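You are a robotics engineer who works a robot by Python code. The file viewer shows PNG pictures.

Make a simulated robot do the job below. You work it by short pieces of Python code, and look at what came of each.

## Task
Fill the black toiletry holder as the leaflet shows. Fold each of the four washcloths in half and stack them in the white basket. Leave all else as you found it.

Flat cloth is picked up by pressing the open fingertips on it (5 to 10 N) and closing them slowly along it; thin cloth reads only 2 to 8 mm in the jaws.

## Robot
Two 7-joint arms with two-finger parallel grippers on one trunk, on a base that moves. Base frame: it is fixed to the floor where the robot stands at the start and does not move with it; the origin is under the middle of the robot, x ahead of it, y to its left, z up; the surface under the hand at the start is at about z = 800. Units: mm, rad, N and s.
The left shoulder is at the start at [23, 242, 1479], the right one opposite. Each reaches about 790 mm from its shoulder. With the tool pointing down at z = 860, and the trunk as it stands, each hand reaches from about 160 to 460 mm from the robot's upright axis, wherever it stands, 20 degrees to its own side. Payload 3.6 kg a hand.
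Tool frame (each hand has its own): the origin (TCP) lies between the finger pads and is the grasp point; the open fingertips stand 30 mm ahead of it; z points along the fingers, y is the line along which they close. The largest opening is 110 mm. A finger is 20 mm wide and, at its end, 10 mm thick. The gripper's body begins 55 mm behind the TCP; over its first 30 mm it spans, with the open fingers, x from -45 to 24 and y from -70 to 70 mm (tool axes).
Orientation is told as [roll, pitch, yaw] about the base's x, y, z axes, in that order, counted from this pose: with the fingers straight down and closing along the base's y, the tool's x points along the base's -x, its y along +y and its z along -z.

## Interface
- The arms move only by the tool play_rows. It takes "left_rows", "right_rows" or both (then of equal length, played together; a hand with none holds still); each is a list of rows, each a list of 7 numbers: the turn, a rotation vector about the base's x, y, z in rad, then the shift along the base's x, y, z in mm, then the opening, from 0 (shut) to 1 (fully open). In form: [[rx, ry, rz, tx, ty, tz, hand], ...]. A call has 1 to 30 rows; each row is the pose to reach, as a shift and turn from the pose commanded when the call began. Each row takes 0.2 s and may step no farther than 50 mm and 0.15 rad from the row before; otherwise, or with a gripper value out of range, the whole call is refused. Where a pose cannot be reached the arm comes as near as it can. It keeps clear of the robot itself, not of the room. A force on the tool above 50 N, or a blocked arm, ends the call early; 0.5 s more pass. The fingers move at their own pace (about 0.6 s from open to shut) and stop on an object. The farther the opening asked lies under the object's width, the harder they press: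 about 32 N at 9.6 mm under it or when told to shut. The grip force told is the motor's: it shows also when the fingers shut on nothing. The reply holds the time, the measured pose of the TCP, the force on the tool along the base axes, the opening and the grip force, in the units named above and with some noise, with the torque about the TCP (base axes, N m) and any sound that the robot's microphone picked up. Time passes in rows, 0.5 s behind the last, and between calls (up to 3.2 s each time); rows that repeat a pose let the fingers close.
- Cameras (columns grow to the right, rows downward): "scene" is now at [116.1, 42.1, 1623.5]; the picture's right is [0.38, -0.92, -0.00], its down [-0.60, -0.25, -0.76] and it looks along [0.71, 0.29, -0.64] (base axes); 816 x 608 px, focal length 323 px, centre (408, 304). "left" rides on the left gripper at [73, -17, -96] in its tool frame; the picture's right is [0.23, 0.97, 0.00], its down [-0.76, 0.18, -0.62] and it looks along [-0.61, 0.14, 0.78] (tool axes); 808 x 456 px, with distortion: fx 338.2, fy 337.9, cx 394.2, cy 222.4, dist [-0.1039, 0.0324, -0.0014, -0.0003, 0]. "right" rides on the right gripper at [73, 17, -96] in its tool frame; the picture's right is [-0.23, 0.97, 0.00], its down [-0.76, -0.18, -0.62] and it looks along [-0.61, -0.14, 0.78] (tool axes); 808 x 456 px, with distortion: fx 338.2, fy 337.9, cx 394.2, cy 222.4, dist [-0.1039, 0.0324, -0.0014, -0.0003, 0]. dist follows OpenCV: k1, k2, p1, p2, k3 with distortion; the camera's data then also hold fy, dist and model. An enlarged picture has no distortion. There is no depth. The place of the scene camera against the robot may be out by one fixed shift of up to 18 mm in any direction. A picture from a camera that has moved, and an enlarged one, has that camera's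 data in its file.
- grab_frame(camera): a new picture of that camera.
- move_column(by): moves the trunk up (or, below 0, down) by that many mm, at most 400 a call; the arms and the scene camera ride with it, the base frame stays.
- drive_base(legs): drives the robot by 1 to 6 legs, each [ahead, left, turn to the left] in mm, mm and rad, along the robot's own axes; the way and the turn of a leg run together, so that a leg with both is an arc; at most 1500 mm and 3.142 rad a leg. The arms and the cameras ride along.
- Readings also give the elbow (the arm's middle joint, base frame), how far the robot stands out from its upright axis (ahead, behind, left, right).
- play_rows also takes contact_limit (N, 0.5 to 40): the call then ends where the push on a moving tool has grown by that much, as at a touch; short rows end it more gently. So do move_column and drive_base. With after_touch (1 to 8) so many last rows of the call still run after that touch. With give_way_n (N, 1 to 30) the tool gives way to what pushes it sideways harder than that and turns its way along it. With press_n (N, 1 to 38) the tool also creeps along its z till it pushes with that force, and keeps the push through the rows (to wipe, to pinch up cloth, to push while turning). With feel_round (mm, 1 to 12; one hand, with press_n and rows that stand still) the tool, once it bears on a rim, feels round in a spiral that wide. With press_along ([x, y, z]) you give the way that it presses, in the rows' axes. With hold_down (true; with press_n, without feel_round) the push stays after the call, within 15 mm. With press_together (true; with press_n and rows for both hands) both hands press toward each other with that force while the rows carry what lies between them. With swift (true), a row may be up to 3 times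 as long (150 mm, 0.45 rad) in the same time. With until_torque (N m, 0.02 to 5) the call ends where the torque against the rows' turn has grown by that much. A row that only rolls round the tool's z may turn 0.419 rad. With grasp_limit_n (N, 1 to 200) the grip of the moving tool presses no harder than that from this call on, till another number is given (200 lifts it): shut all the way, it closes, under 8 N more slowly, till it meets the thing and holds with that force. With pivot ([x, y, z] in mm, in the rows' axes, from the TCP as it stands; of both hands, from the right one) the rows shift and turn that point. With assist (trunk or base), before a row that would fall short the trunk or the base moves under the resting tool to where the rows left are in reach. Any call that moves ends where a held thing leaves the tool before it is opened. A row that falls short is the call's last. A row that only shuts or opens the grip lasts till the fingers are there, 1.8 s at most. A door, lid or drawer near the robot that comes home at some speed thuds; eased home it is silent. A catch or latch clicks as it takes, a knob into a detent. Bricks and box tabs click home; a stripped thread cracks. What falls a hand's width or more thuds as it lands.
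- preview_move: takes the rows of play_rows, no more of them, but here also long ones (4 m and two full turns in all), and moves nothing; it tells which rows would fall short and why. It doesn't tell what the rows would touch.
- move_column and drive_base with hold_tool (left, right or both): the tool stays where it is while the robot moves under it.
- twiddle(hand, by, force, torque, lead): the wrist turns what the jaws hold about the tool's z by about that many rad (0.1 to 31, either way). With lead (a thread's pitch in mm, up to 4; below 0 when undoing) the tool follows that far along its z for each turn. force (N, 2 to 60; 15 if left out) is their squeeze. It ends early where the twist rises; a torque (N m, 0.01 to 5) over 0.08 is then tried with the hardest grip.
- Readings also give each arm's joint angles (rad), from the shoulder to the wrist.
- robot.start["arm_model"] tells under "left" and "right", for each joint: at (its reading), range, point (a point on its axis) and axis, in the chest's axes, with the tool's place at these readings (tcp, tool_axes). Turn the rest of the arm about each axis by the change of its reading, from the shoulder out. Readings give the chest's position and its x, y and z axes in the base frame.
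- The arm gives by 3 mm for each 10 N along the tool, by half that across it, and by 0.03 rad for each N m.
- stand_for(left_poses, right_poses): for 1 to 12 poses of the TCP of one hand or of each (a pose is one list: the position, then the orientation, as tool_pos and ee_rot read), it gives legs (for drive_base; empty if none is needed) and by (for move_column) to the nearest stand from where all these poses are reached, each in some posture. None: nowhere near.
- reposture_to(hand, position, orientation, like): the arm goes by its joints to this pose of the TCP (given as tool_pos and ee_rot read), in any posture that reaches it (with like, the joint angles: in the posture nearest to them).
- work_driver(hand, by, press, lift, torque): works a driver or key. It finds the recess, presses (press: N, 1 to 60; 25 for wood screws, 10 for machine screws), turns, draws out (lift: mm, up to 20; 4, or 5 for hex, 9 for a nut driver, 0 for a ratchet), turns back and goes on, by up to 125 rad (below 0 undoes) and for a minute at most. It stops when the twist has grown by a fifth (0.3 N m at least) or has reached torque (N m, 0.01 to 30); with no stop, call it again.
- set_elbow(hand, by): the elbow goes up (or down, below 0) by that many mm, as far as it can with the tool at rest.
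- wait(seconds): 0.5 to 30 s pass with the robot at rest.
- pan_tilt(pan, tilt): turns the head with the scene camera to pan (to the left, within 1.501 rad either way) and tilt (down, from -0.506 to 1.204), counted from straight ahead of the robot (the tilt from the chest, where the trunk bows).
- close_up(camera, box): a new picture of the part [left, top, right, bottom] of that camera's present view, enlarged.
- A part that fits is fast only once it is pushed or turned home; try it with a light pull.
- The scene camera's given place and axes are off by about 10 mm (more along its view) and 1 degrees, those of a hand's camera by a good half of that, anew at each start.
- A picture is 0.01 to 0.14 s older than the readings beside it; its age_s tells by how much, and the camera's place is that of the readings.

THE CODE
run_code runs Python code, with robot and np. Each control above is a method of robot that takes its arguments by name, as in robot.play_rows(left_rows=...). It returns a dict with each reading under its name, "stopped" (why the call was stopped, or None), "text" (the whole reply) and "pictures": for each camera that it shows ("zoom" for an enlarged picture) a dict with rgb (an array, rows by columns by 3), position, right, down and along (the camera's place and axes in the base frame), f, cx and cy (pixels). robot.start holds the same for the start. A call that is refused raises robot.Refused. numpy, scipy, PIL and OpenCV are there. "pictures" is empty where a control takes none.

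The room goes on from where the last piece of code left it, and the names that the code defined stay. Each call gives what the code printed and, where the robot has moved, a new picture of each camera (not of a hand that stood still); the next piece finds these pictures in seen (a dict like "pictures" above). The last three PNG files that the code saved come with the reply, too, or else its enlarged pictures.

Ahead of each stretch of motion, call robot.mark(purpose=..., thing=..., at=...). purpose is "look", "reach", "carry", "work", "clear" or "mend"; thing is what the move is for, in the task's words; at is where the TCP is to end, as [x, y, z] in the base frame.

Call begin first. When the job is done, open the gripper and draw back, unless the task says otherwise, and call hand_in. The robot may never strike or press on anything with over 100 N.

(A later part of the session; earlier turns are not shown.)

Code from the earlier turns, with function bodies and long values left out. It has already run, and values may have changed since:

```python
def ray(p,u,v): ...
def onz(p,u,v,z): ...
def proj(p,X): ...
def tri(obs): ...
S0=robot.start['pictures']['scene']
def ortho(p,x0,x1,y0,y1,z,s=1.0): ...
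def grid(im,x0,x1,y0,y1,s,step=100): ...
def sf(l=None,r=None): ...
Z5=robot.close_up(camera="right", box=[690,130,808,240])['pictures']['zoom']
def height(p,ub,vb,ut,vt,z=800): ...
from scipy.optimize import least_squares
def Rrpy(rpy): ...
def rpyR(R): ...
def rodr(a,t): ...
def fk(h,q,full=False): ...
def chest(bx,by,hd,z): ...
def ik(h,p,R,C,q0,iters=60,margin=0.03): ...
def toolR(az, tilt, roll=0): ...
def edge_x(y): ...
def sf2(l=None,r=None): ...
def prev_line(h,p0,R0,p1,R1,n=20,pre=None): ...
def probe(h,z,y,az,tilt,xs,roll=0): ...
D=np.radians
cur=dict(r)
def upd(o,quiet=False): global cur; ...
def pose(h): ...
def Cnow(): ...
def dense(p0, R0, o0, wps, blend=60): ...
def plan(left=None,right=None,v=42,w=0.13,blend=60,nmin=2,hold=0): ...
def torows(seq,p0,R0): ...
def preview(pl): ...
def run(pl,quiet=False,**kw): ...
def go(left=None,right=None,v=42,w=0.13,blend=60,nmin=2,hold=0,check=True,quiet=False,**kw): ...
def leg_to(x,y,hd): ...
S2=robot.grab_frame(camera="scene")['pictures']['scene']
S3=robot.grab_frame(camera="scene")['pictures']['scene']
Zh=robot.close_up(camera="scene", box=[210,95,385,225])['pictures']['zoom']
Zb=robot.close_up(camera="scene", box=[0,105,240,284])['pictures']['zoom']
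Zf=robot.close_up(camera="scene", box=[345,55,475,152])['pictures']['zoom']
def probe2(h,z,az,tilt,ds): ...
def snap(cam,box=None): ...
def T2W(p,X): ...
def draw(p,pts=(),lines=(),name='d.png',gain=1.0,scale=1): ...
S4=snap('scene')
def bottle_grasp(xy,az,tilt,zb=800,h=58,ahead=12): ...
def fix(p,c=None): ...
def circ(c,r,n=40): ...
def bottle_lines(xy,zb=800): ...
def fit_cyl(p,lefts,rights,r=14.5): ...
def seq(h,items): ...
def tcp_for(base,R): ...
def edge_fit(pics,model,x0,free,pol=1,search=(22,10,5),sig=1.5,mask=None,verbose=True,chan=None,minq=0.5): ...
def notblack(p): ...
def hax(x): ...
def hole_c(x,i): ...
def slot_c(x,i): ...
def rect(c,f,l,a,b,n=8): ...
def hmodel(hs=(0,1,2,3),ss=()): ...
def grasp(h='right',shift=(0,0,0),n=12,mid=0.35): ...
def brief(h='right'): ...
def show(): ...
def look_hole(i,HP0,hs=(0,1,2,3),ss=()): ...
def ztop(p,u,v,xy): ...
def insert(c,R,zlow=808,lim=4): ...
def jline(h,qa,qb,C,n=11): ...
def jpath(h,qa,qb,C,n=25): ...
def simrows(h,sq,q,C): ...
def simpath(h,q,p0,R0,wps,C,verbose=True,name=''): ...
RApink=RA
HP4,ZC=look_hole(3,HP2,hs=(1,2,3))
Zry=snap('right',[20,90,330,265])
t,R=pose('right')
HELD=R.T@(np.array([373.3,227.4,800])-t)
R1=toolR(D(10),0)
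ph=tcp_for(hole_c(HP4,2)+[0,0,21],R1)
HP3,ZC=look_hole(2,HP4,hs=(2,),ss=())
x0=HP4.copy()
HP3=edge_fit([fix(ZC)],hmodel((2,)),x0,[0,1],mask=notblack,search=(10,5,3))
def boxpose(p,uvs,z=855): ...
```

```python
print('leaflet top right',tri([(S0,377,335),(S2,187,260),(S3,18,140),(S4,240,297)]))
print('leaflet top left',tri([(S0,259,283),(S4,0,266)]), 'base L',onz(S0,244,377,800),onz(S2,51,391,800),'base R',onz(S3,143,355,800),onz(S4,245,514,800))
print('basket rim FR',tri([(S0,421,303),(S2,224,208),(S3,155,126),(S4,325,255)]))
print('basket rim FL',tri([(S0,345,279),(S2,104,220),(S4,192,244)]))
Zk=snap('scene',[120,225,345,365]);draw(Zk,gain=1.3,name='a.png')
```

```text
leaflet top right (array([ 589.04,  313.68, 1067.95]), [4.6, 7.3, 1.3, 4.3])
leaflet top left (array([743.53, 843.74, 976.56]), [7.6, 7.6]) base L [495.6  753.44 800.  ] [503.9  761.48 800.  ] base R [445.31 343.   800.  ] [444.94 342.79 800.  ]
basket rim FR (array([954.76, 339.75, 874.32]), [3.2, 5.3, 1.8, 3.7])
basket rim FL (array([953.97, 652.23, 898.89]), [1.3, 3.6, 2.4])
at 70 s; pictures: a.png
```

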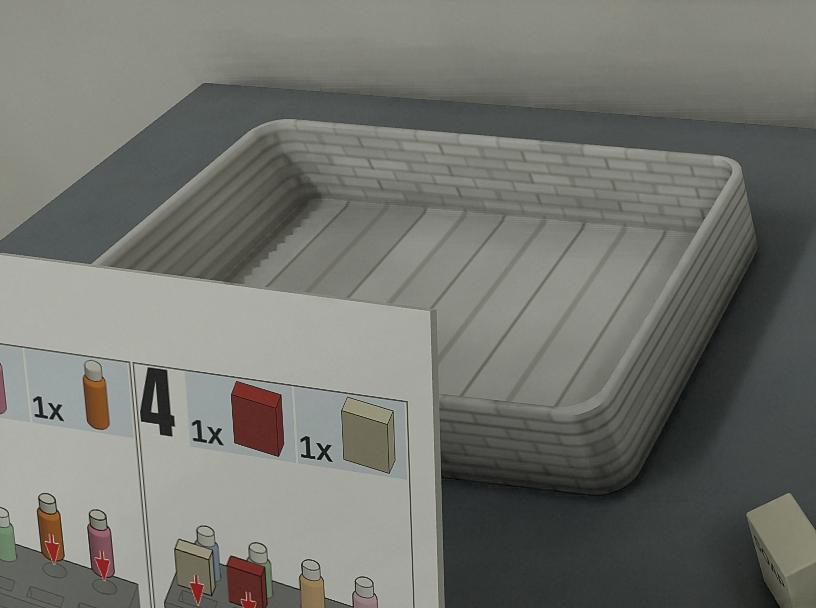

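```python
t,R=pose('right')
robot.mark(purpose="clear", thing="orange bottle", at=(t+[0,0,65]).tolist())
run(seq('right',[(t,R,0.40),(t,R,0.42)]),quiet=True)
def box_lines(c,az,zb=800,L=45,W=22.5,Hh=55):
    f=np.array([np.cos(D(az)),np.sin(D(az)),0]);l=np.array([-f[1],f[0],0]);c=np.array([c[0],c[1],zb])
    Cn=[c+f*L/2*a+l*W/2*b for a,b in((1,1),(1,-1),(-1,-1),(-1,1),(1,1))]
    return [np.array(Cn),np.array(Cn)+[0,0,Hh]]+[np.array([x,x+[0,0,Hh]]) for x in Cn[:4]]
sxy=np.array([671,251.5]);Rg=toolR(D(37),0);pg=np.array([*sxy,862])
robot.mark(purpose="reach", thing="cream soap box", at=pg.tolist())
go(right=[(t+[-5,0,68],R,0.42),([790,130,945],toolR(D(25),0),0.45),(pg+[2,-4,52],Rg,0.45),(pg,Rg,0.45)],v=38,blend=35)
ZB=snap('right',[260,50,540,280])
draw(fix(ZB),lines=box_lines(sxy,37),gain=1.5,name='a.png')
```

```text
NOTE ["right joints allow a turn about the tool's z of: [1.92, -4.014]"]
preview 14 rows: every row is in reach
NOTE ["right joints allow a turn about the tool's z of: [1.396, -4.712]"]
t 74.9 right [670.9, 251.2, 861.3] [0.002, 0.002, 0.647] F [0.0, -0.3, 0.2] open 49.7 grip 0.0 elb [701.9, -33.0, 1099.9] q [1.393, 0.833, -1.51, 1.751, 1.84, -1.712, 1.651] | stopped: None
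at 75 s; pictures: scene, right, a.png
```

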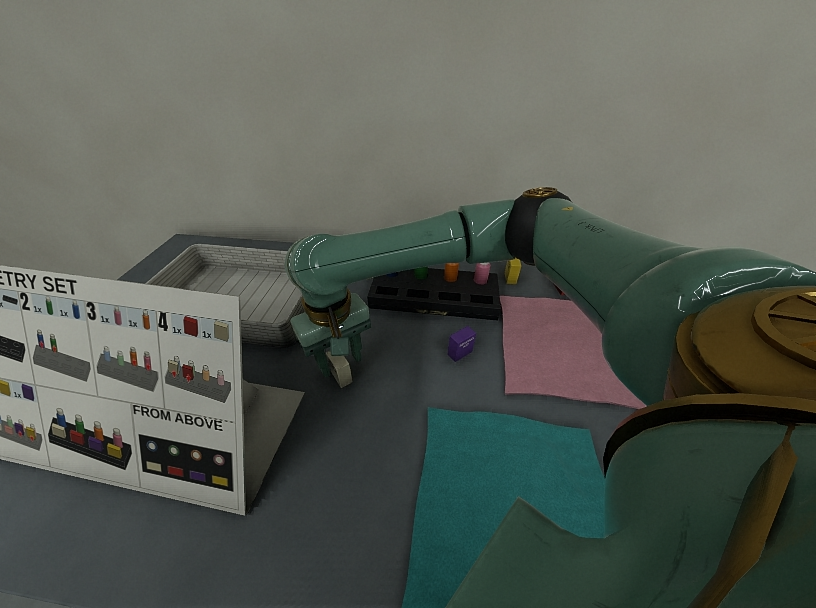

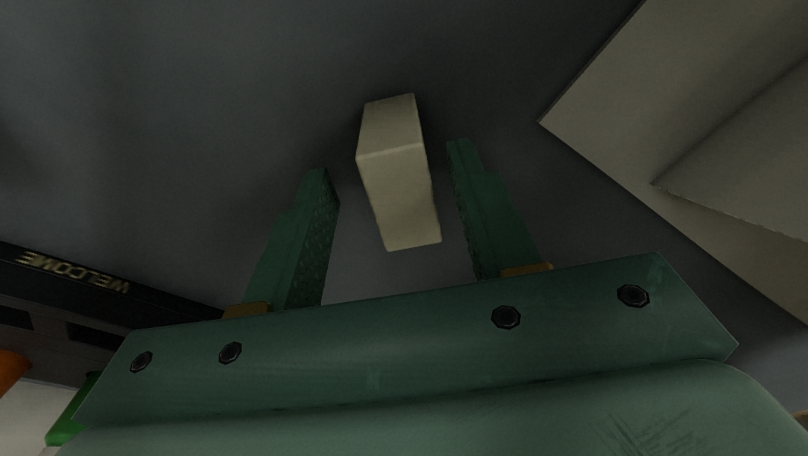

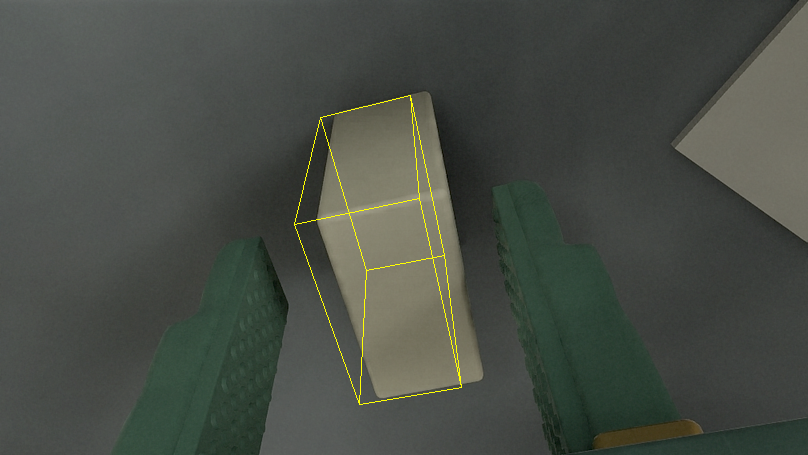

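```python
def fit_box(p,corners,x0,zb=800):
    # corners: list of ((a,b,top),(u,v)); a=+1 far end, b=+1 picture right; x: cx,cy,az,zb,L,W,H
    def P(x):
        f=np.array([np.cos(D(x[2])),np.sin(D(x[2])),0]);l=np.array([-f[1],f[0],0])
        return np.array([np.array([x[0],x[1],x[3]])+f*x[4]/2*a+l*x[5]/2*b+[0,0,x[6]*tp] for (a,b,tp),_ in corners])
    uv=np.array([c[1] for c in corners],float)
    pri=np.array([zb,45,22.6,55.]);sg=np.array([1.5,.4,.3,.7])
    s=least_squares(lambda x:np.r_[(proj(p,P(x))-uv).ravel()/2,(x[3:]-pri)/sg],np.r_[x0,pri])
    print('box',s.x.round(2),'res',np.abs(s.fun[:-4]*2).max().round(1));return s.x
bx=fit_box(fix(ZB),[((-1,-1,0),(335,113)),((-1,1,0),(430,91)),((-1,-1,1),(317,217)),((-1,1,1),(444,192)),((1,-1,1),(377,399)),((1,1,1),(484,380))],[668,255,37])
t,R=pose('right')
grasp(shift=(bx[0]-t[0],bx[1]-t[1],0.5),n=6,mid=0.32);brief()
ZB2=snap('right',[260,50,540,280])
draw(fix(ZB2),lines=box_lines(bx[:2],bx[2],bx[3],*bx[4:]),gain=1.5,name='a.png')
```

```text
box [668.2  254.87  37.19 799.84  44.87  22.83  54.72] res 1.9
NOTE ["right joints allow a turn about the tool's z of: [1.396, -4.712]"]
t 77.1 right [668.0, 255.0, 862.3] [-0.002, 0.0, 0.645] F [0.0, 0.0, -0.2] open 23.7 grip 3.9 elb [700.9, -28.9, 1101.1] q [1.398, 0.82, -1.513, 1.751, 1.84, -1.719, 1.669] | stopped: None
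at 77 s; pictures: scene, right, a.png
```

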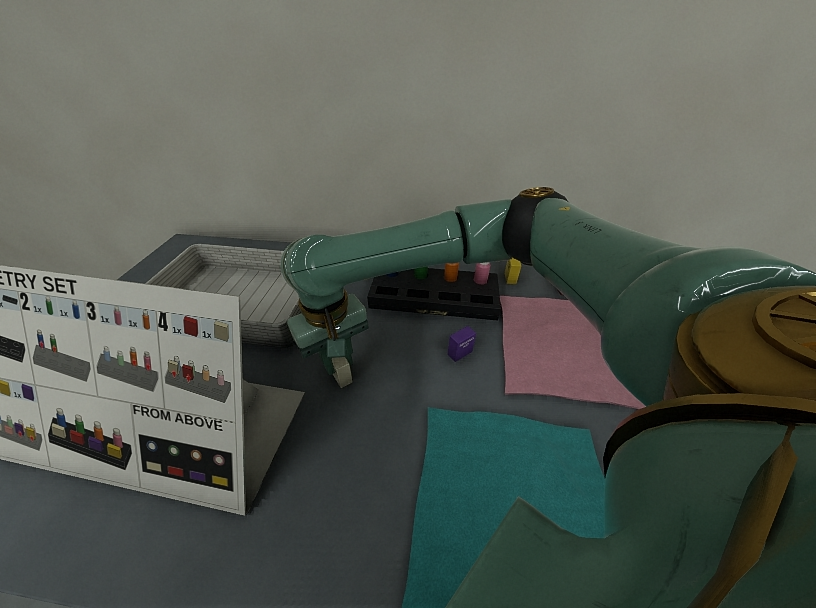

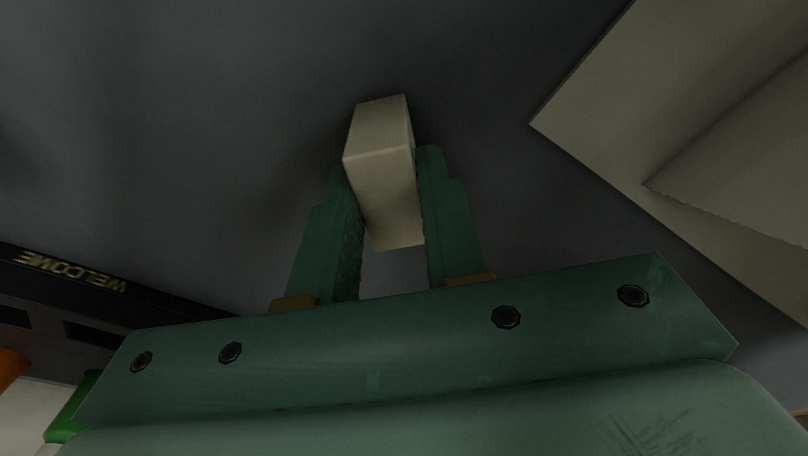

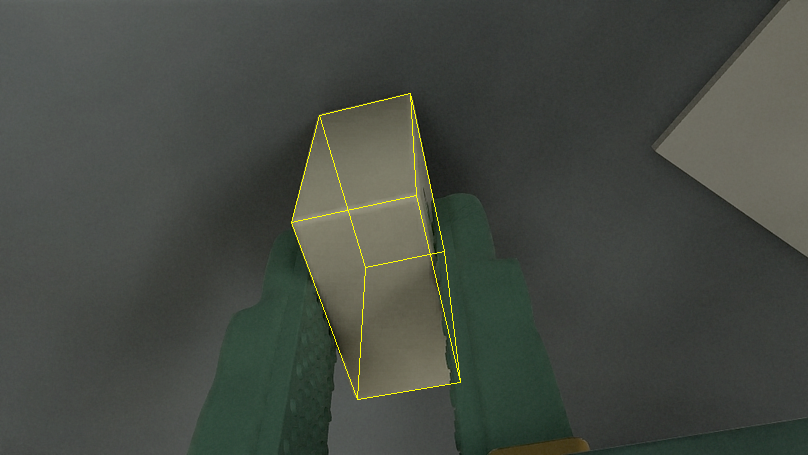

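```python
t,R=pose('right');HELD=R.T@(np.array([bx[0],bx[1],bx[3]])-t);HAZ=bx[2]-np.degrees(cur['right_ee_rot'][2]);print(HELD,HAZ)
yawH=-5.05
R1=toolR(D(90+yawH-HAZ),0)
ph=tcp_for(slot_c(HP4,0)+[0,0,20],R1)
robot.mark(purpose="carry", thing="cream soap box", at=(ph-[0,0,40]).tolist())
go(right=[(t+[12,-8,62],R,None),(ph+[-40,10,14],R1,None),(ph,R1,None)],v=34,blend=35)
def look_slot(i,HP0,ss,hs=(),free=[0,1],tilt=False):
    Z=snap('right',[230,0,560,190])
    x=edge_fit([fix(Z)],hmodel(hs,ss),HP0,free,mask=notblack,search=(14,8,4))
    B=T2W(Z,HELD)[0];az=np.degrees(cur['right_ee_rot'][2])+HAZ;print('slot',slot_c(x,i),'base',B,'az',az)
    draw(fix(Z),lines=hmodel(hs,ss)(x)+box_lines(B[:2],az,B[2],45,22.8,55)[:1],gain=2.4,name='a.png')
    return x,Z
HS1,ZC=look_slot(0,HP4,(0,1))
```

```text
[-0.08 -0.1  62.46] 0.23586104729119484
preview 12 rows: every row is in reach
NOTE ["right joints allow a turn about the tool's z of: [2.967, -3.142]"]
t 79.9 right [878.5, 190.3, 915.3] [0.007, -0.004, 1.482] F [-0.1, -0.2, -0.6] open 23.7 grip 4.5 elb [706.1, -42.0, 1116.8] q [1.421, 0.869, -1.248, 1.079, 1.969, -1.885, 0.147] | stopped: None
fit [946.97 185.56 833.32  -4.87  16.55  67.75  48.5   25.3 ] n 19 med px 1.24
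slot [879.47 191.31 833.32] base [878.2  190.66 852.85] az 85.1482062856792
at 80 s; pictures: scene, right, a.png
```

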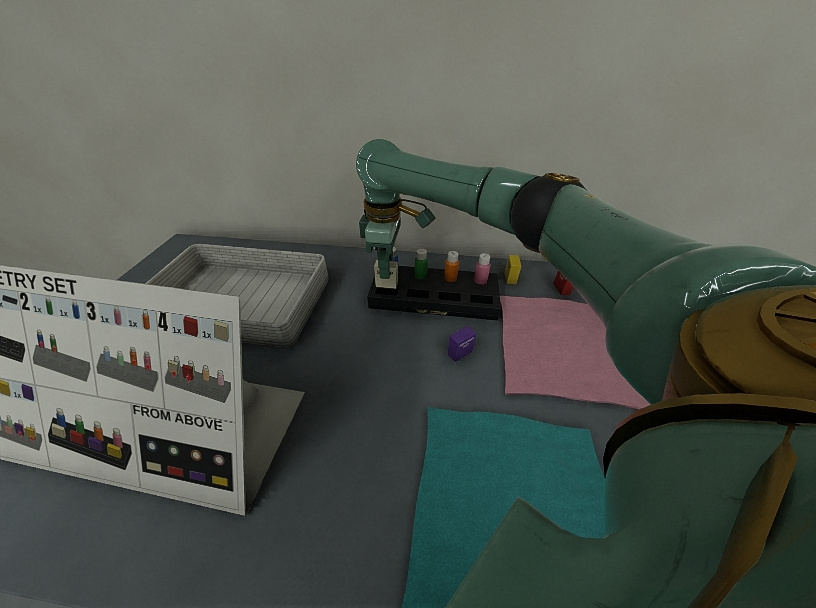

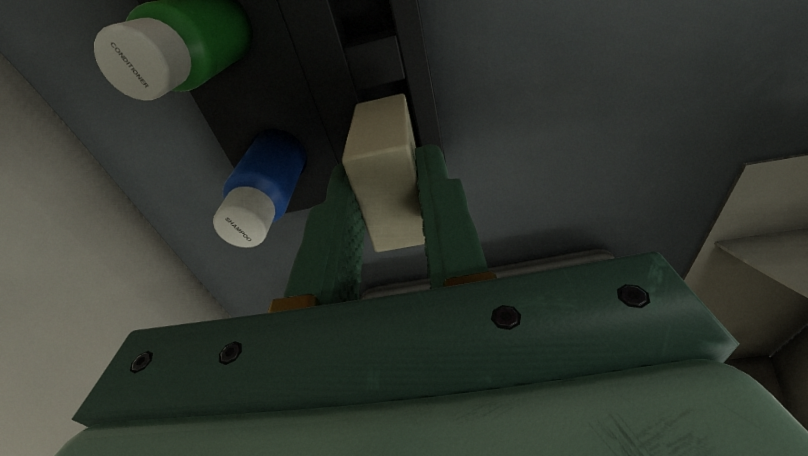

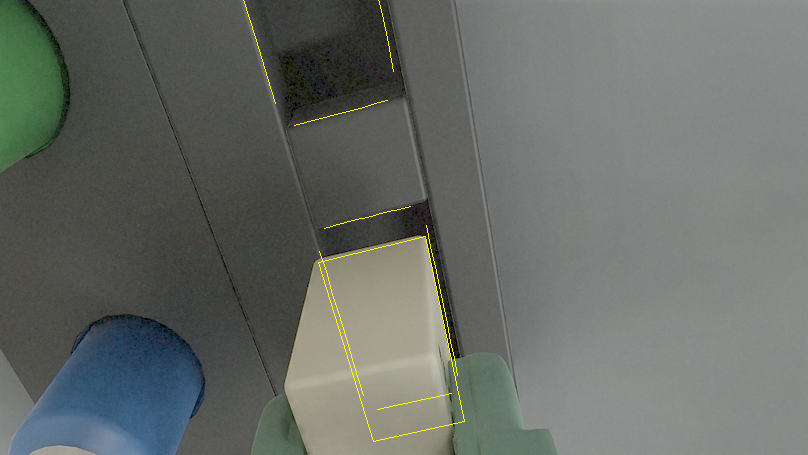

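```python
dv=np.array([onz(fix(ZC),u,v,833.3) for u,v in[(289,127),(406,97),(427,200),(318,230)]]);f,l=hax(HP4)
print(dv, dv.mean(0)+35*l)
tg=(dv.mean(0)+35*l+slot_c(HS1,0))/2
B=insert(tg,R1,lim=3)
```

```text
[[886.8  144.7  833.3 ]
 [861.66 147.15 833.3 ]
 [863.46 167.86 833.3 ]
 [889.   166.26 833.3 ]] [878.2  191.37 833.3 ]
preview 10 rows: every row is in reach
NOTE ["right joints allow a turn about the tool's z of: [2.967, -3.142]", "stopped in row 6 (right hand): the force on the tool changed by as much as was asked; the commanded pose now lies on the row's line, as far along as the tool got"]
t 81.7 right [878.9, 191.8, 898.8] [-0.005, 0.003, 1.48] F [-0.1, -0.1, -0.7] open 23.7 grip 3.8 elb [703.8, -39.1, 1108.9] q [1.393, 0.853, -1.248, 1.061, 1.925, -1.843, 0.127] | stopped: stopped in row 6 (right hand): the force on the tool changed by as much as was asked; the commanded pose now lies on the row's line, as far along as the tool got
base [879.3  191.66 836.35]
at 82 s; pictures: scene, right
```

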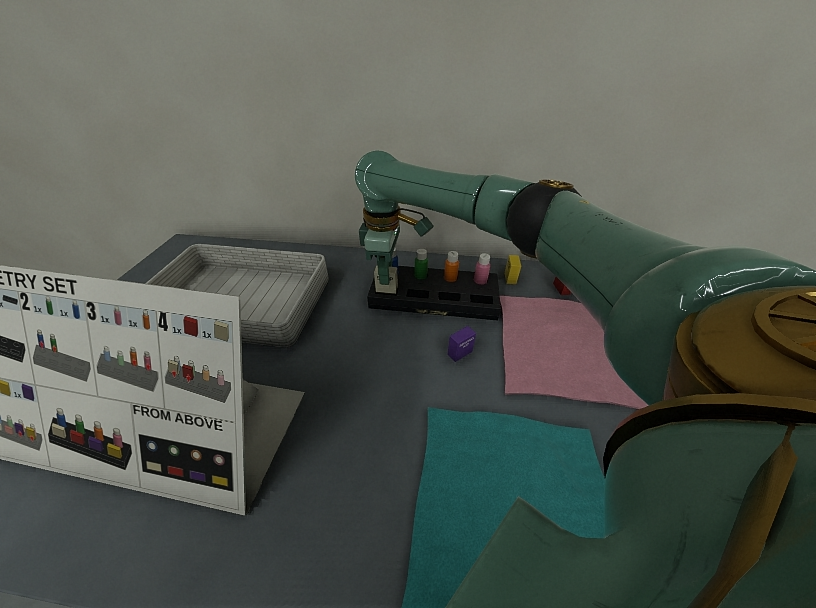

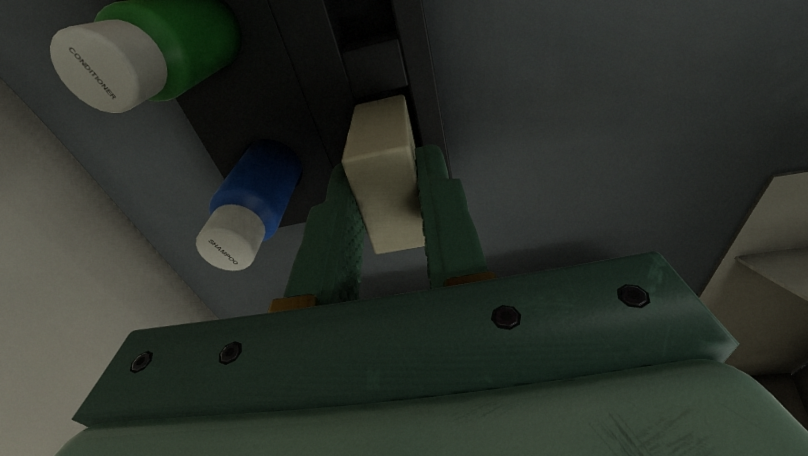

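```python
Z=snap('right',[310,30,470,190])
B=T2W(Z,HELD)[0];az=np.degrees(cur['right_ee_rot'][2])+HAZ
draw(Z,gain=2.4,name='a.png')
Z2=snap('right',[260,50,540,280])
draw(fix(Z2),lines=box_lines(B[:2],az,B[2],45,22.8,55),gain=2.0,name='b.png')
Z3_=snap('scene',[360,255,420,315]);draw(Z3_,gain=2.0,name='c.png')
```

```text
at 82 s; pictures: a.png, b.png, c.png
```

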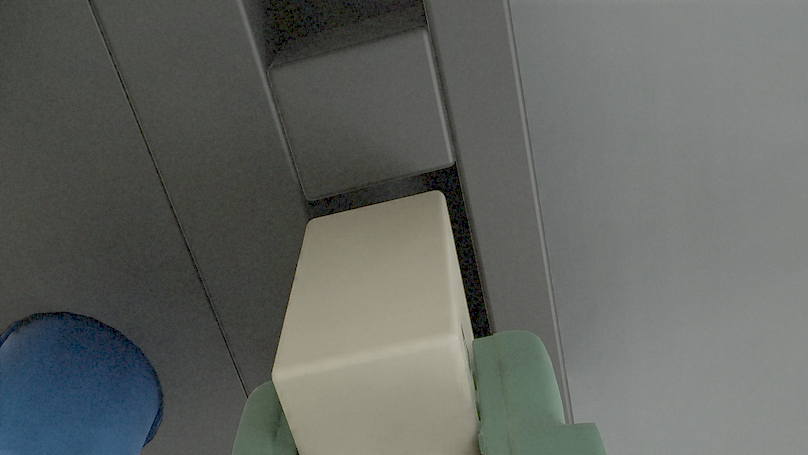

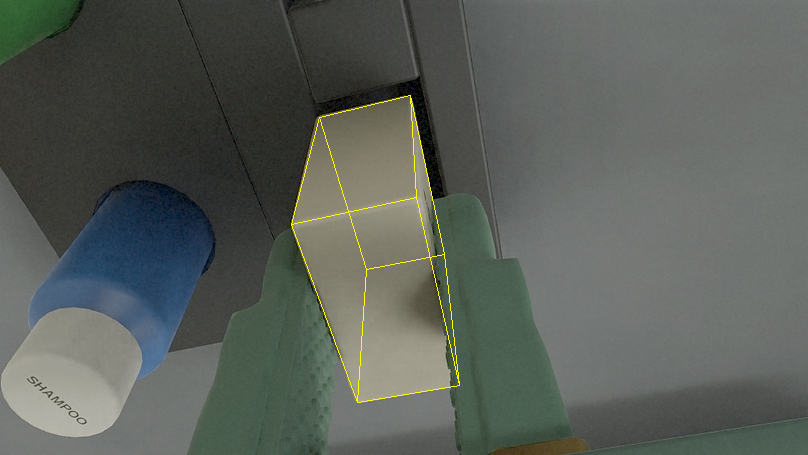

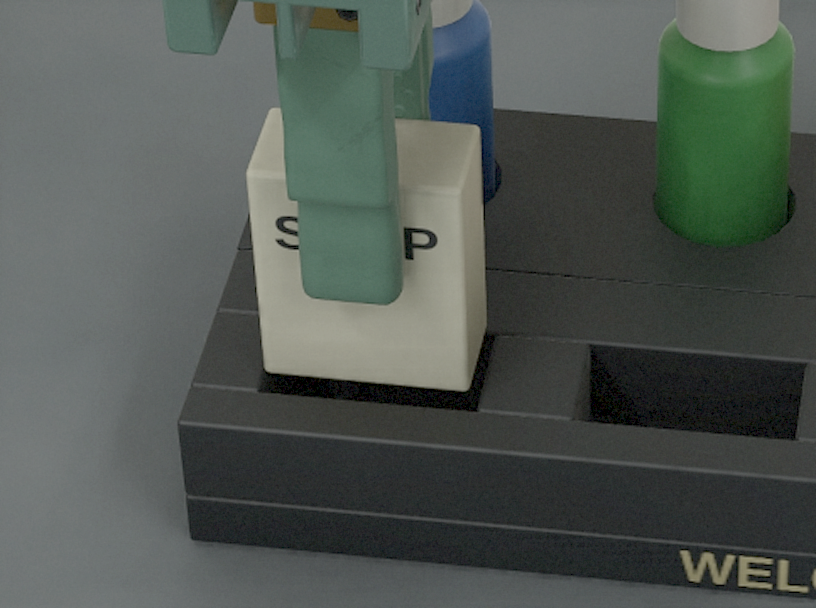

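```python
t,R=pose('right')
go(right=[(t+[-1.7,-0.8,0.3],R1,None),(t+[-1.7,-0.8,-28],R1,None)],v=5,blend=0.5,contact_limit=3)
print('base',T2W({'tool':pose('right')},HELD)[0])
```

```text
preview 8 rows: every row is in reach
NOTE ["right joints allow a turn about the tool's z of: [2.967, -3.142]", "stopped in row 8 (right hand): the force on the tool changed by as much as was asked; the commanded pose now lies on the row's line, as far along as the tool got"]
t 83.8 right [877.3, 191.2, 875.6] [0.004, -0.004, 1.473] F [-0.4, -0.1, -0.3] open 23.9 grip 4.2 elb [702.0, -37.1, 1099.1] q [1.347, 0.84, -1.239, 1.035, 1.894, -1.782, 0.091] | stopped: stopped in row 8 (right hand): the force on the tool changed by as much as was asked; the commanded pose now lies on the row's line, as far along as the tool got
base [877.19 191.54 813.15]
at 84 s; pictures: scene, right
```

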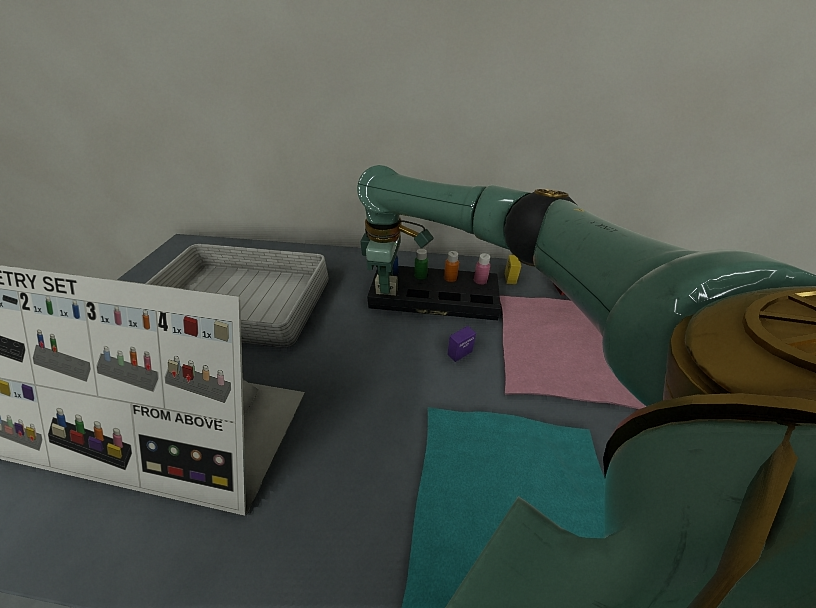

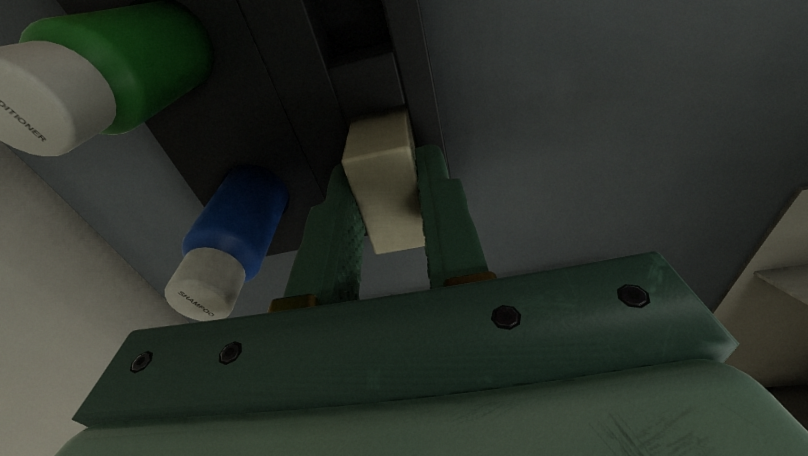

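```python
def box_grasp(xy,az,tilt): R=toolR(D(az),D(tilt));return np.array([xy[0],xy[1],844])-R[:,2]*18,R
t,R=pose('right')
robot.mark(purpose="clear", thing="cream soap box", at=(t+[0,0,75]).tolist())
run(seq('right',[(t,R,0.33),(t,R,0.35)]),quiet=True)
rxy=np.array([947,-225.5]);pg,Rg=box_grasp(rxy,6.9,12)
robot.mark(purpose="reach", thing="red box", at=pg.tolist())
go(right=[(t+[-6,0,78],R,0.35),([880,-100,950],toolR(D(25),D(10)),0.45),(pg-Rg[:,2]*62,Rg,0.45),(pg,Rg,0.45)],v=42,blend=35)
ZB=snap('right',[260,30,540,260])
draw(fix(ZB),lines=box_lines(rxy,6.9),gain=1.8,name='a.png')
```

```text
NOTE ["right joints allow a turn about the tool's z of: [2.967, -3.142]"]
preview 17 rows: every row is in reach
NOTE ["right joints allow a turn about the tool's z of: [2.618, -3.316]"]
t 88.5 right [942.8, -227.2, 861.3] [-0.004, -0.206, 0.129] F [0.2, -0.1, 0.1] open 49.9 grip 0.0 elb [641.2, -255.0, 1166.9] q [1.166, 1.616, -1.567, 1.038, 2.164, -1.059, 0.36] | stopped: None
at 88 s; pictures: scene, right, a.png
```

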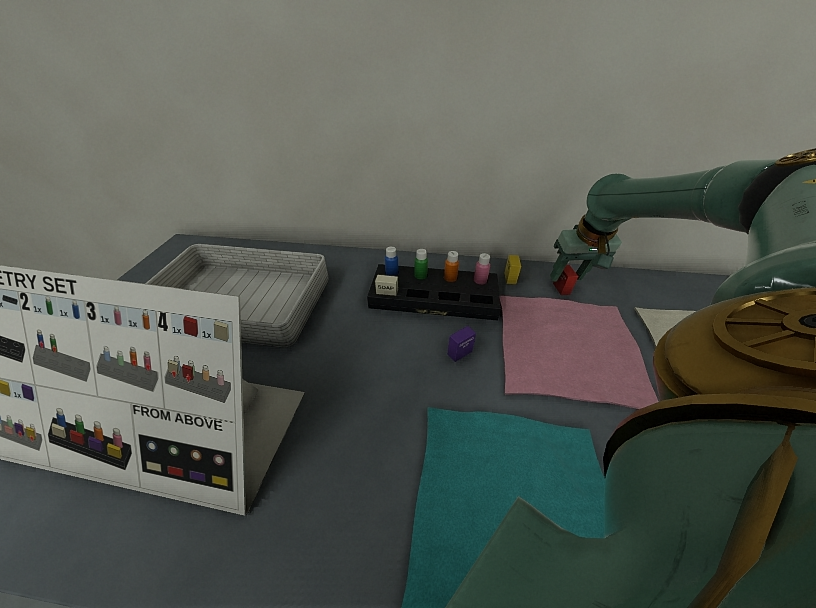

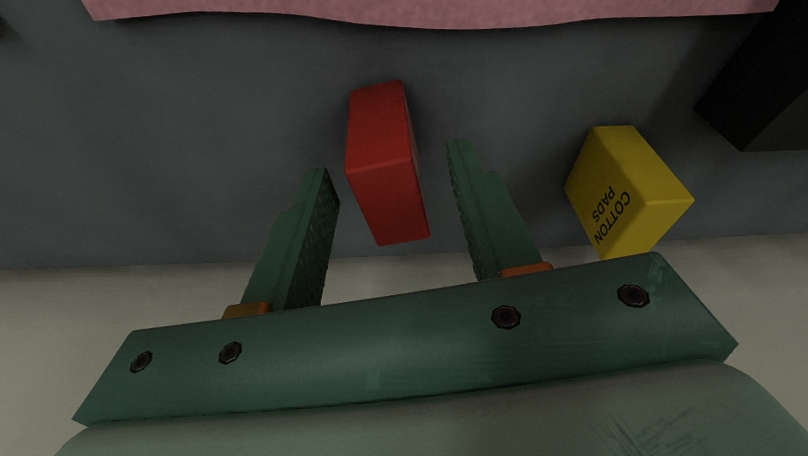

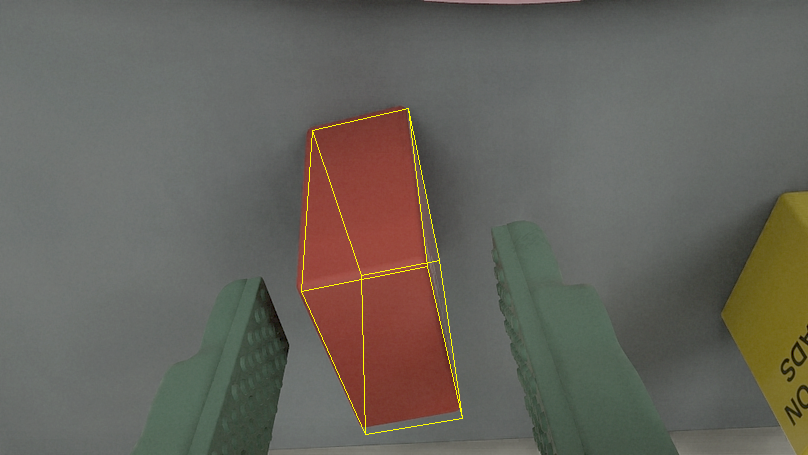

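```python
bx=fit_box(fix(ZB),[((-1,-1,0),(309,128)),((-1,1,0),(407,105)),((-1,-1,1),(296,286)),((-1,1,1),(424,258)),((1,-1,1),(363,428)),((1,1,1),(461,411))],[946,-226,7])
grasp(n=6,mid=0.32);brief()
t,R=pose('right');HELD=R.T@(np.array([bx[0],bx[1],bx[3]])-t);HAZ=bx[2]-np.degrees(cur['right_ee_rot'][2]);print(HELD,HAZ)
HELD[1]=-0.3;HAZ=0.0
HPb=HP4.copy();HPb[3]=-5.05;HPb[:2]+=np.array([877.5,191.1])-slot_c(HPb,0)[:2];HPb[2]=834
R1=toolR(D(90+yawH),D(12))
ph=tcp_for(slot_c(HPb,1)+[0,0,10],R1)
robot.mark(purpose="carry", thing="red box", at=(ph-[0,0,31]).tolist())
go(right=[(t+[-14,0,72],R,None),([862,-70,945],toolR(D(55),D(12)),None),(ph+[-2,-14,30],R1,None),(ph,R1,None)],v=38,blend=30)
def look2():
    Z=snap('right',[300,0,480,170]);B=T2W(Z,HELD)[0];az=np.degrees(cur['right_ee_rot'][2]);print('base',B,az)
    return Z,B,az
ZC,B,az=look2()
draw(fix(ZC),lines=hmodel((),(0,1,2))(HPb)+box_lines(B[:2],az,B[2],45,22.8,55)[:1],gain=2.6,name='a.png')
```

```text
box [ 946.38 -225.98    7.46  799.22   44.89   22.78   54.44] res 1.6
NOTE ["right joints allow a turn about the tool's z of: [2.618, -3.316]"]
t 90.8 right [943.0, -226.7, 861.8] [-0.004, -0.204, 0.129] F [0.0, -0.2, 0.5] open 23.1 grip 8.5 elb [641.0, -254.1, 1167.0] q [1.166, 1.614, -1.564, 1.037, 2.162, -1.065, 0.361] | stopped: None
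[ 9.3   0.53 61.98] 0.06490367861441548
preview 16 rows: every row is in reach
NOTE ["right joints allow a turn about the tool's z of: [3.142, -2.967]"]
t 94.5 right [870.0, 117.7, 906.1] [0.0, -0.213, 1.479] F [-0.4, 0.0, -0.4] open 23.1 grip 8.3 elb [694.1, -151.0, 1133.0] q [1.351, 1.225, -1.332, 1.415, 1.99, -1.478, -0.045] | stopped: None
base [870.67 121.67 843.55] 84.74045789984876
at 94 s; pictures: scene, right, a.png
```

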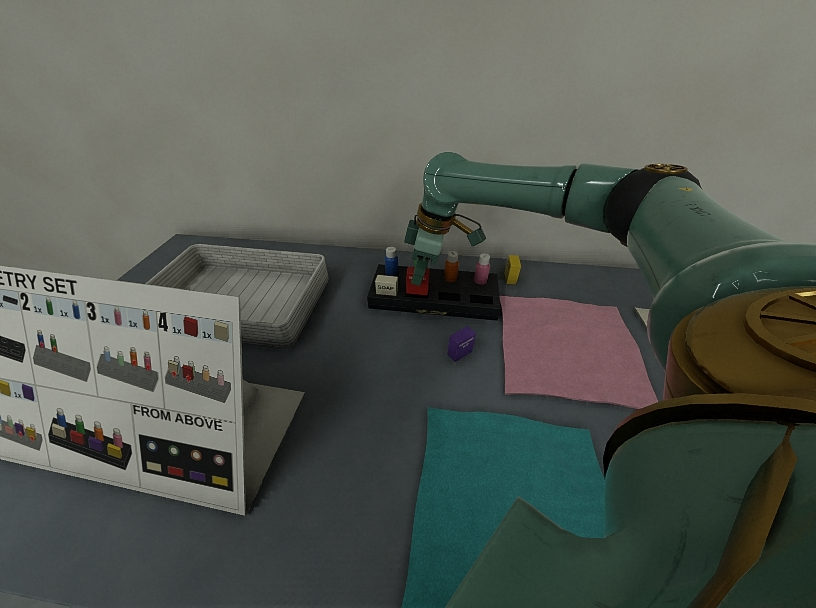

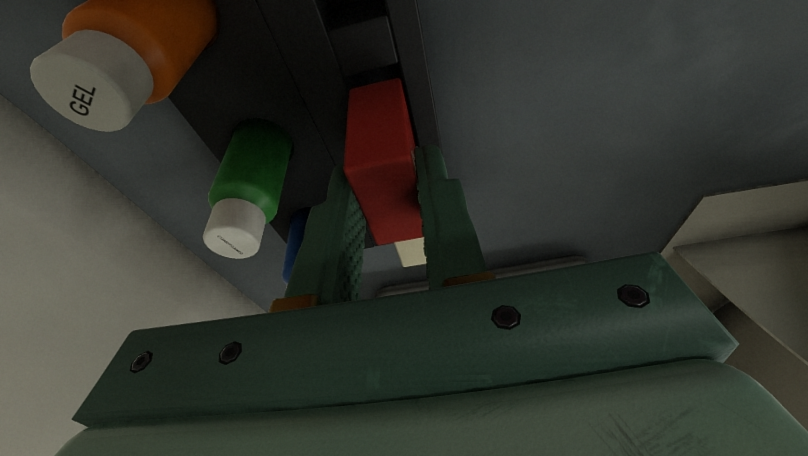

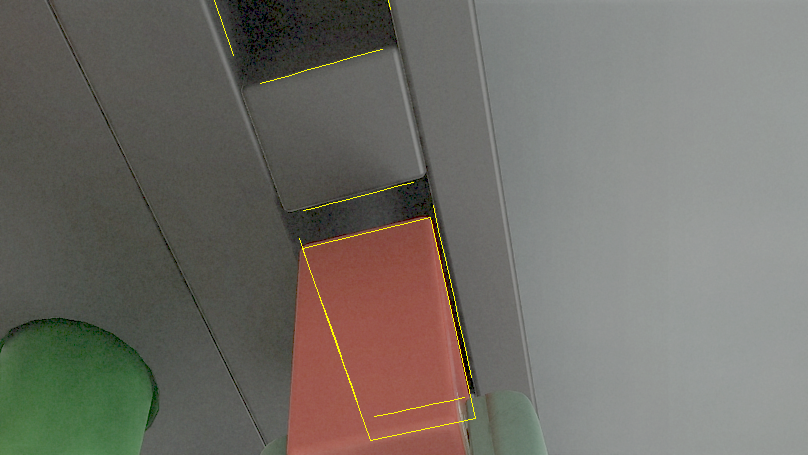

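```python
def insert2(c,R,zlow=808,lim=3):
    t,_=pose('right');b=tcp_for([c[0],c[1],zlow],R);a=np.array([b[0],b[1],t[2]-2])
    o=go(right=[(a,R,None),(b,R,None)],v=5,blend=1,contact_limit=lim)
    B=T2W({'tool':pose('right')},HELD)[0];print('base',B);return B
B=insert2(slot_c(HPb,1)+[-0.1,-0.2,0],R1)
```

```text
preview 10 rows: every row is in reach
NOTE ["right joints allow a turn about the tool's z of: [3.142, -2.967]", "stopped in row 10 (right hand): the force on the tool changed by as much as was asked; the commanded pose now lies on the row's line, as far along as the tool got"]
t 96.9 right [871.6, 118.2, 877.0] [-0.002, -0.215, 1.487] F [-0.4, -0.2, 0.0] open 23.1 grip 8.2 elb [694.1, -145.9, 1123.1] q [1.292, 1.199, -1.333, 1.374, 1.955, -1.401, -0.103] | stopped: stopped in row 10 (right hand): the force on the tool changed by as much as was asked; the commanded pose now lies on the row's line, as far along as the tool got
base [872.37 122.29 814.46]
at 97 s; pictures: scene, right
```

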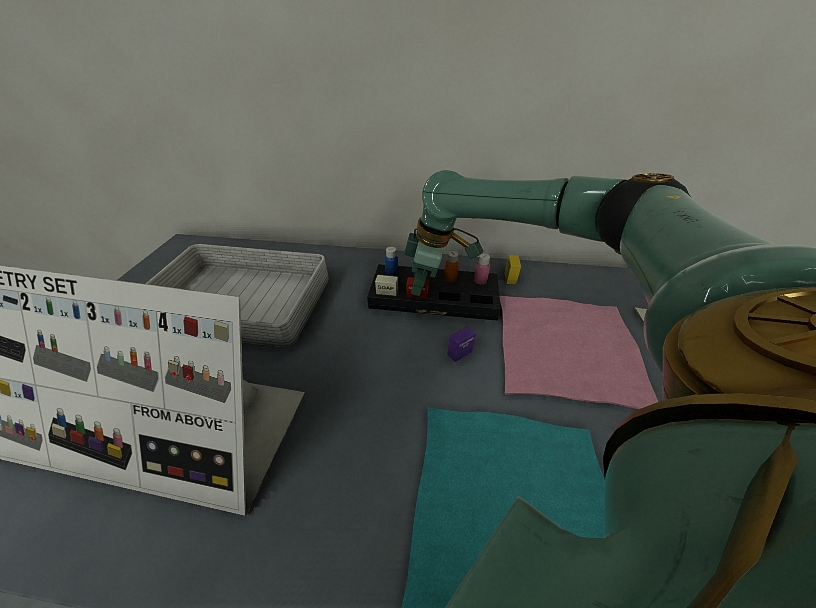

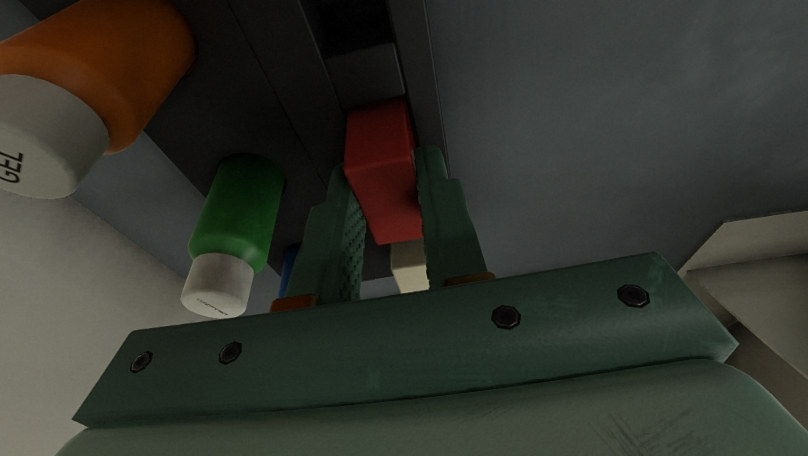

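```python
t,R=pose('right')
robot.mark(purpose="clear", thing="red box", at=(t+[0,0,65]).tolist())
run(seq('right',[(t,R,0.33),(t,R,0.35)]),quiet=True)
uxy=np.array([738,32.]);pg,Rg=box_grasp(uxy,128,0)
robot.mark(purpose="reach", thing="purple box", at=pg.tolist())
go(right=[(t+[-4,-4,62],R,0.35),(pg+[8,6,62],Rg,0.45),(pg,Rg,0.45)],v=36,blend=30)
ZB=snap('right',[260,50,540,280])
draw(fix(ZB),lines=box_lines(uxy,128),gain=2.0,name='a.png')
```

```text
NOTE ["right joints allow a turn about the tool's z of: [3.142, -2.967]"]
preview 12 rows: every row is in reach
NOTE ["right joints allow a turn about the tool's z of: [3.316, -2.443]"]
t 101.1 right [738.1, 31.3, 862.0] [0.0, 0.004, 2.231] F [0.0, -0.1, -0.1] open 49.1 grip 0.1 elb [660.1, -227.9, 1153.1] q [1.157, 1.503, -1.395, 2.009, 1.784, -1.468, -0.422] | stopped: None
at 101 s; pictures: scene, right, a.png
```

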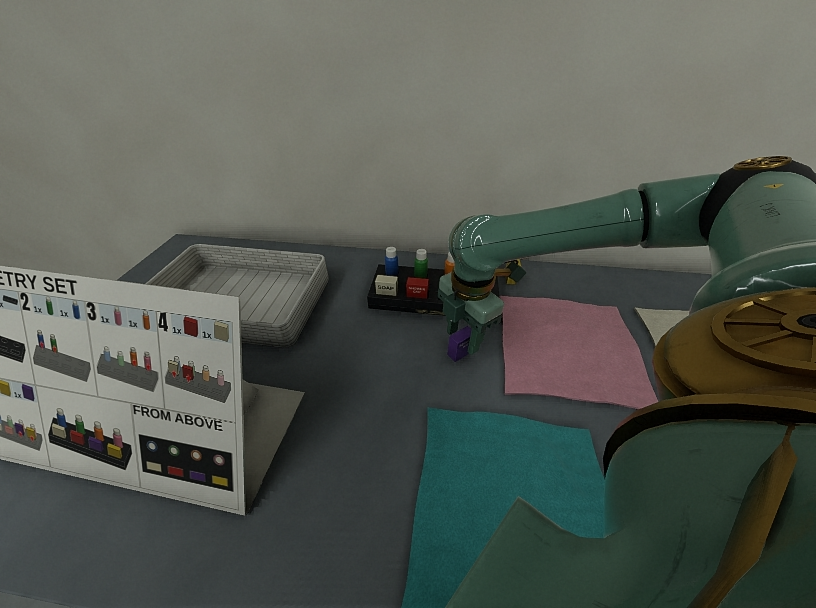

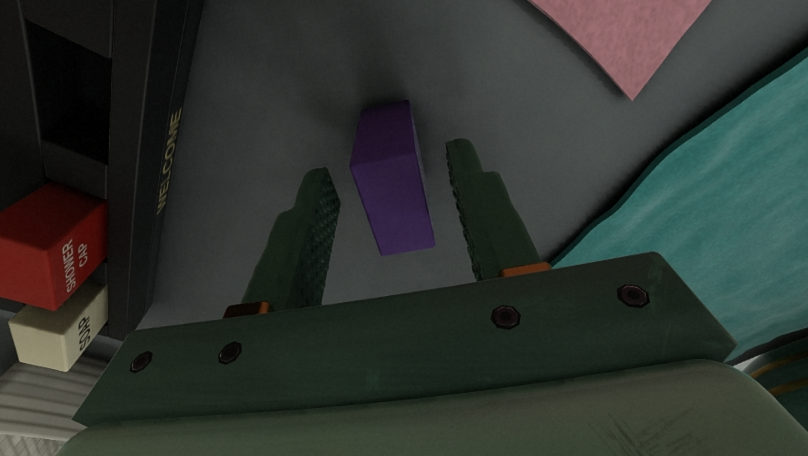

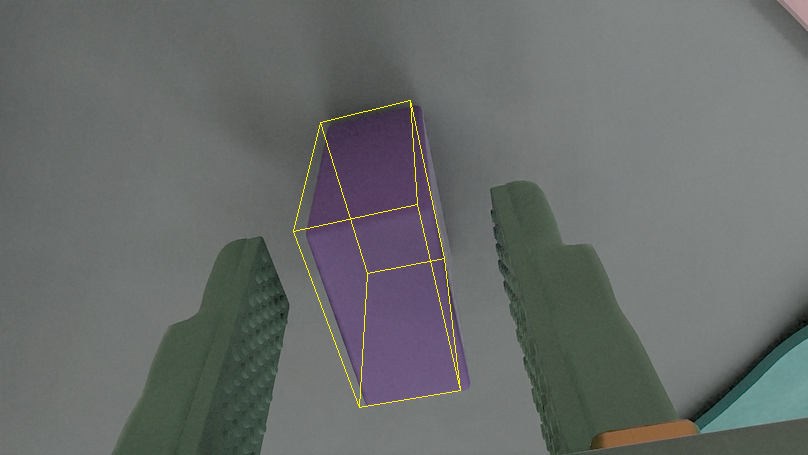

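```python
bx=fit_box(fix(ZB),[((-1,-1,0),(330,124)),((-1,1,0),(421,103)),((-1,-1,1),(305,231)),((-1,1,1),(431,205)),((1,-1,1),(367,407)),((1,1,1),(471,389))],[736,32,128])
t,R=pose('right')
grasp(shift=(bx[0]-t[0],bx[1]-t[1],0),n=6,mid=0.32);brief()
t,R=pose('right');HELD=R.T@(np.array([bx[0],bx[1],bx[3]])-t);print(HELD,bx[2]-np.degrees(cur['right_ee_rot'][2]))
HELD[1]=-0.2
R1=toolR(D(90+yawH),0)
ph=tcp_for(slot_c(HPb,2)+[0,0,10],R1)
robot.mark(purpose="carry", thing="purple box", at=(ph-[0,0,31]).tolist())
go(right=[(t+[6,0,60],R,None),(ph+[-25,-3,18],R1,None),(ph,R1,None)],v=34,blend=28)
ZC,B,az=look2()
draw(fix(ZC),lines=hmodel((),(1,2,3))(HPb)+box_lines(B[:2],az,B[2],45,22.8,55)[:1],gain=2.6,name='a.png')
```

```text
box [735.92  31.39 127.71 799.79  44.88  22.8   54.72] res 1.2
NOTE ["right joints allow a turn about the tool's z of: [3.316, -2.443]"]
t 103.3 right [736.1, 32.5, 862.0] [0.002, 0.004, 2.231] F [0.0, -0.5, 0.1] open 23.4 grip 6.5 elb [659.8, -228.0, 1152.1] q [1.157, 1.499, -1.393, 2.014, 1.782, -1.471, -0.412] | stopped: None
[ 0.52  0.7  62.22] -0.11590748482787205
preview 11 rows: every row is in reach
NOTE ["right joints allow a turn about the tool's z of: [2.967, -2.967]"]
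t 106.1 right [864.4, 51.7, 906.3] [-0.005, -0.002, 1.484] F [-0.1, -0.3, 0.1] open 23.4 grip 6.5 elb [687.0, -174.1, 1141.1] q [1.347, 1.306, -1.342, 1.473, 2.004, -1.705, 0.045] | stopped: None
base [864.87  51.26 844.08] 85.02693679741417
at 106 s; pictures: scene, right, a.png
```

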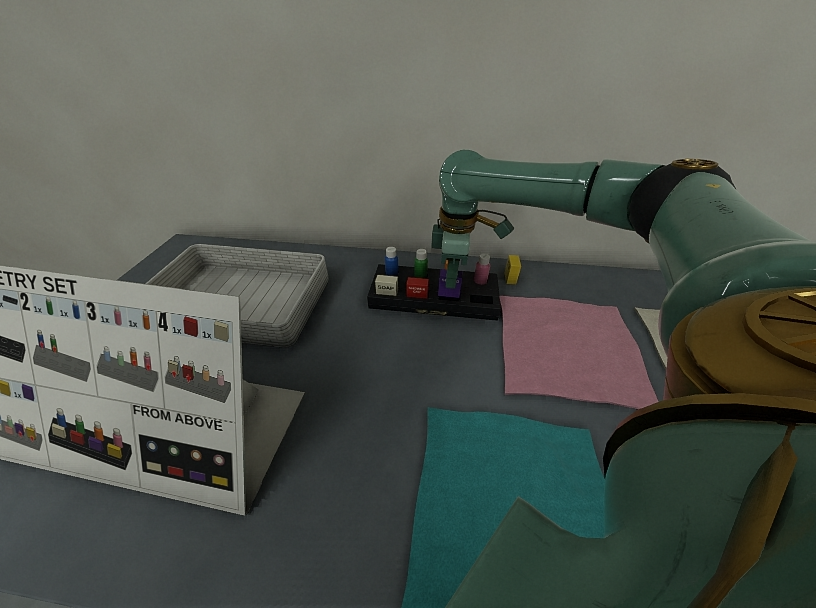

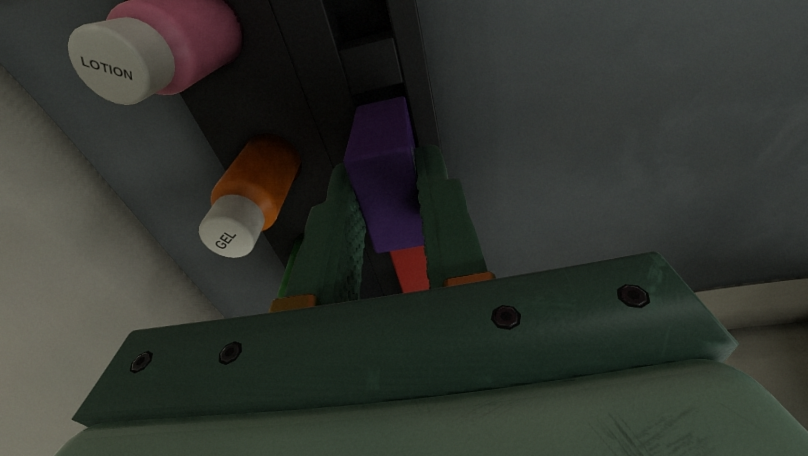

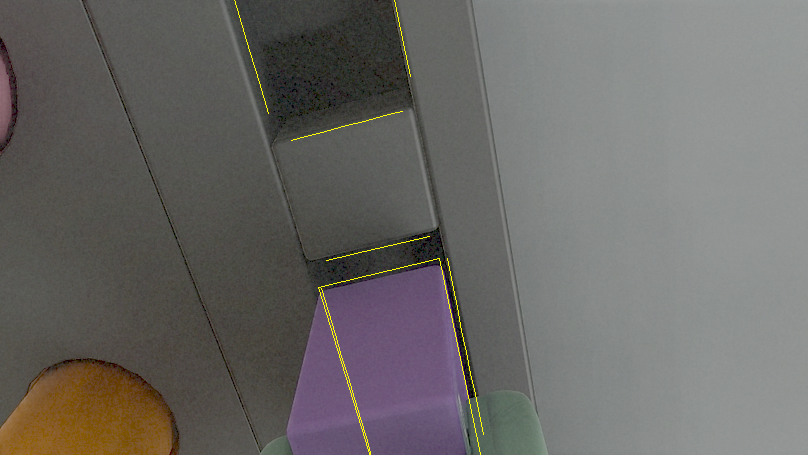

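```python
B=insert2(slot_c(HPb,2)+[0.7,-1.4,0],R1)
```

```text
preview 10 rows: every row is in reach
NOTE ["right joints allow a turn about the tool's z of: [2.967, -2.967]", "stopped in row 5 (right hand): the force on the tool changed by as much as was asked; the commanded pose now lies on the row's line, as far along as the tool got"]
t 107.6 right [866.4, 50.7, 897.8] [0.003, 0.0, 1.484] F [-0.1, -0.1, -0.4] open 23.4 grip 6.9 elb [688.0, -171.1, 1138.0] q [1.33, 1.295, -1.342, 1.445, 1.998, -1.688, 0.021] | stopped: stopped in row 5 (right hand): the force on the tool changed by as much as was asked; the commanded pose now lies on the row's line, as far along as the tool got
base [866.37  50.18 835.58]
at 108 s; pictures: scene, right
```

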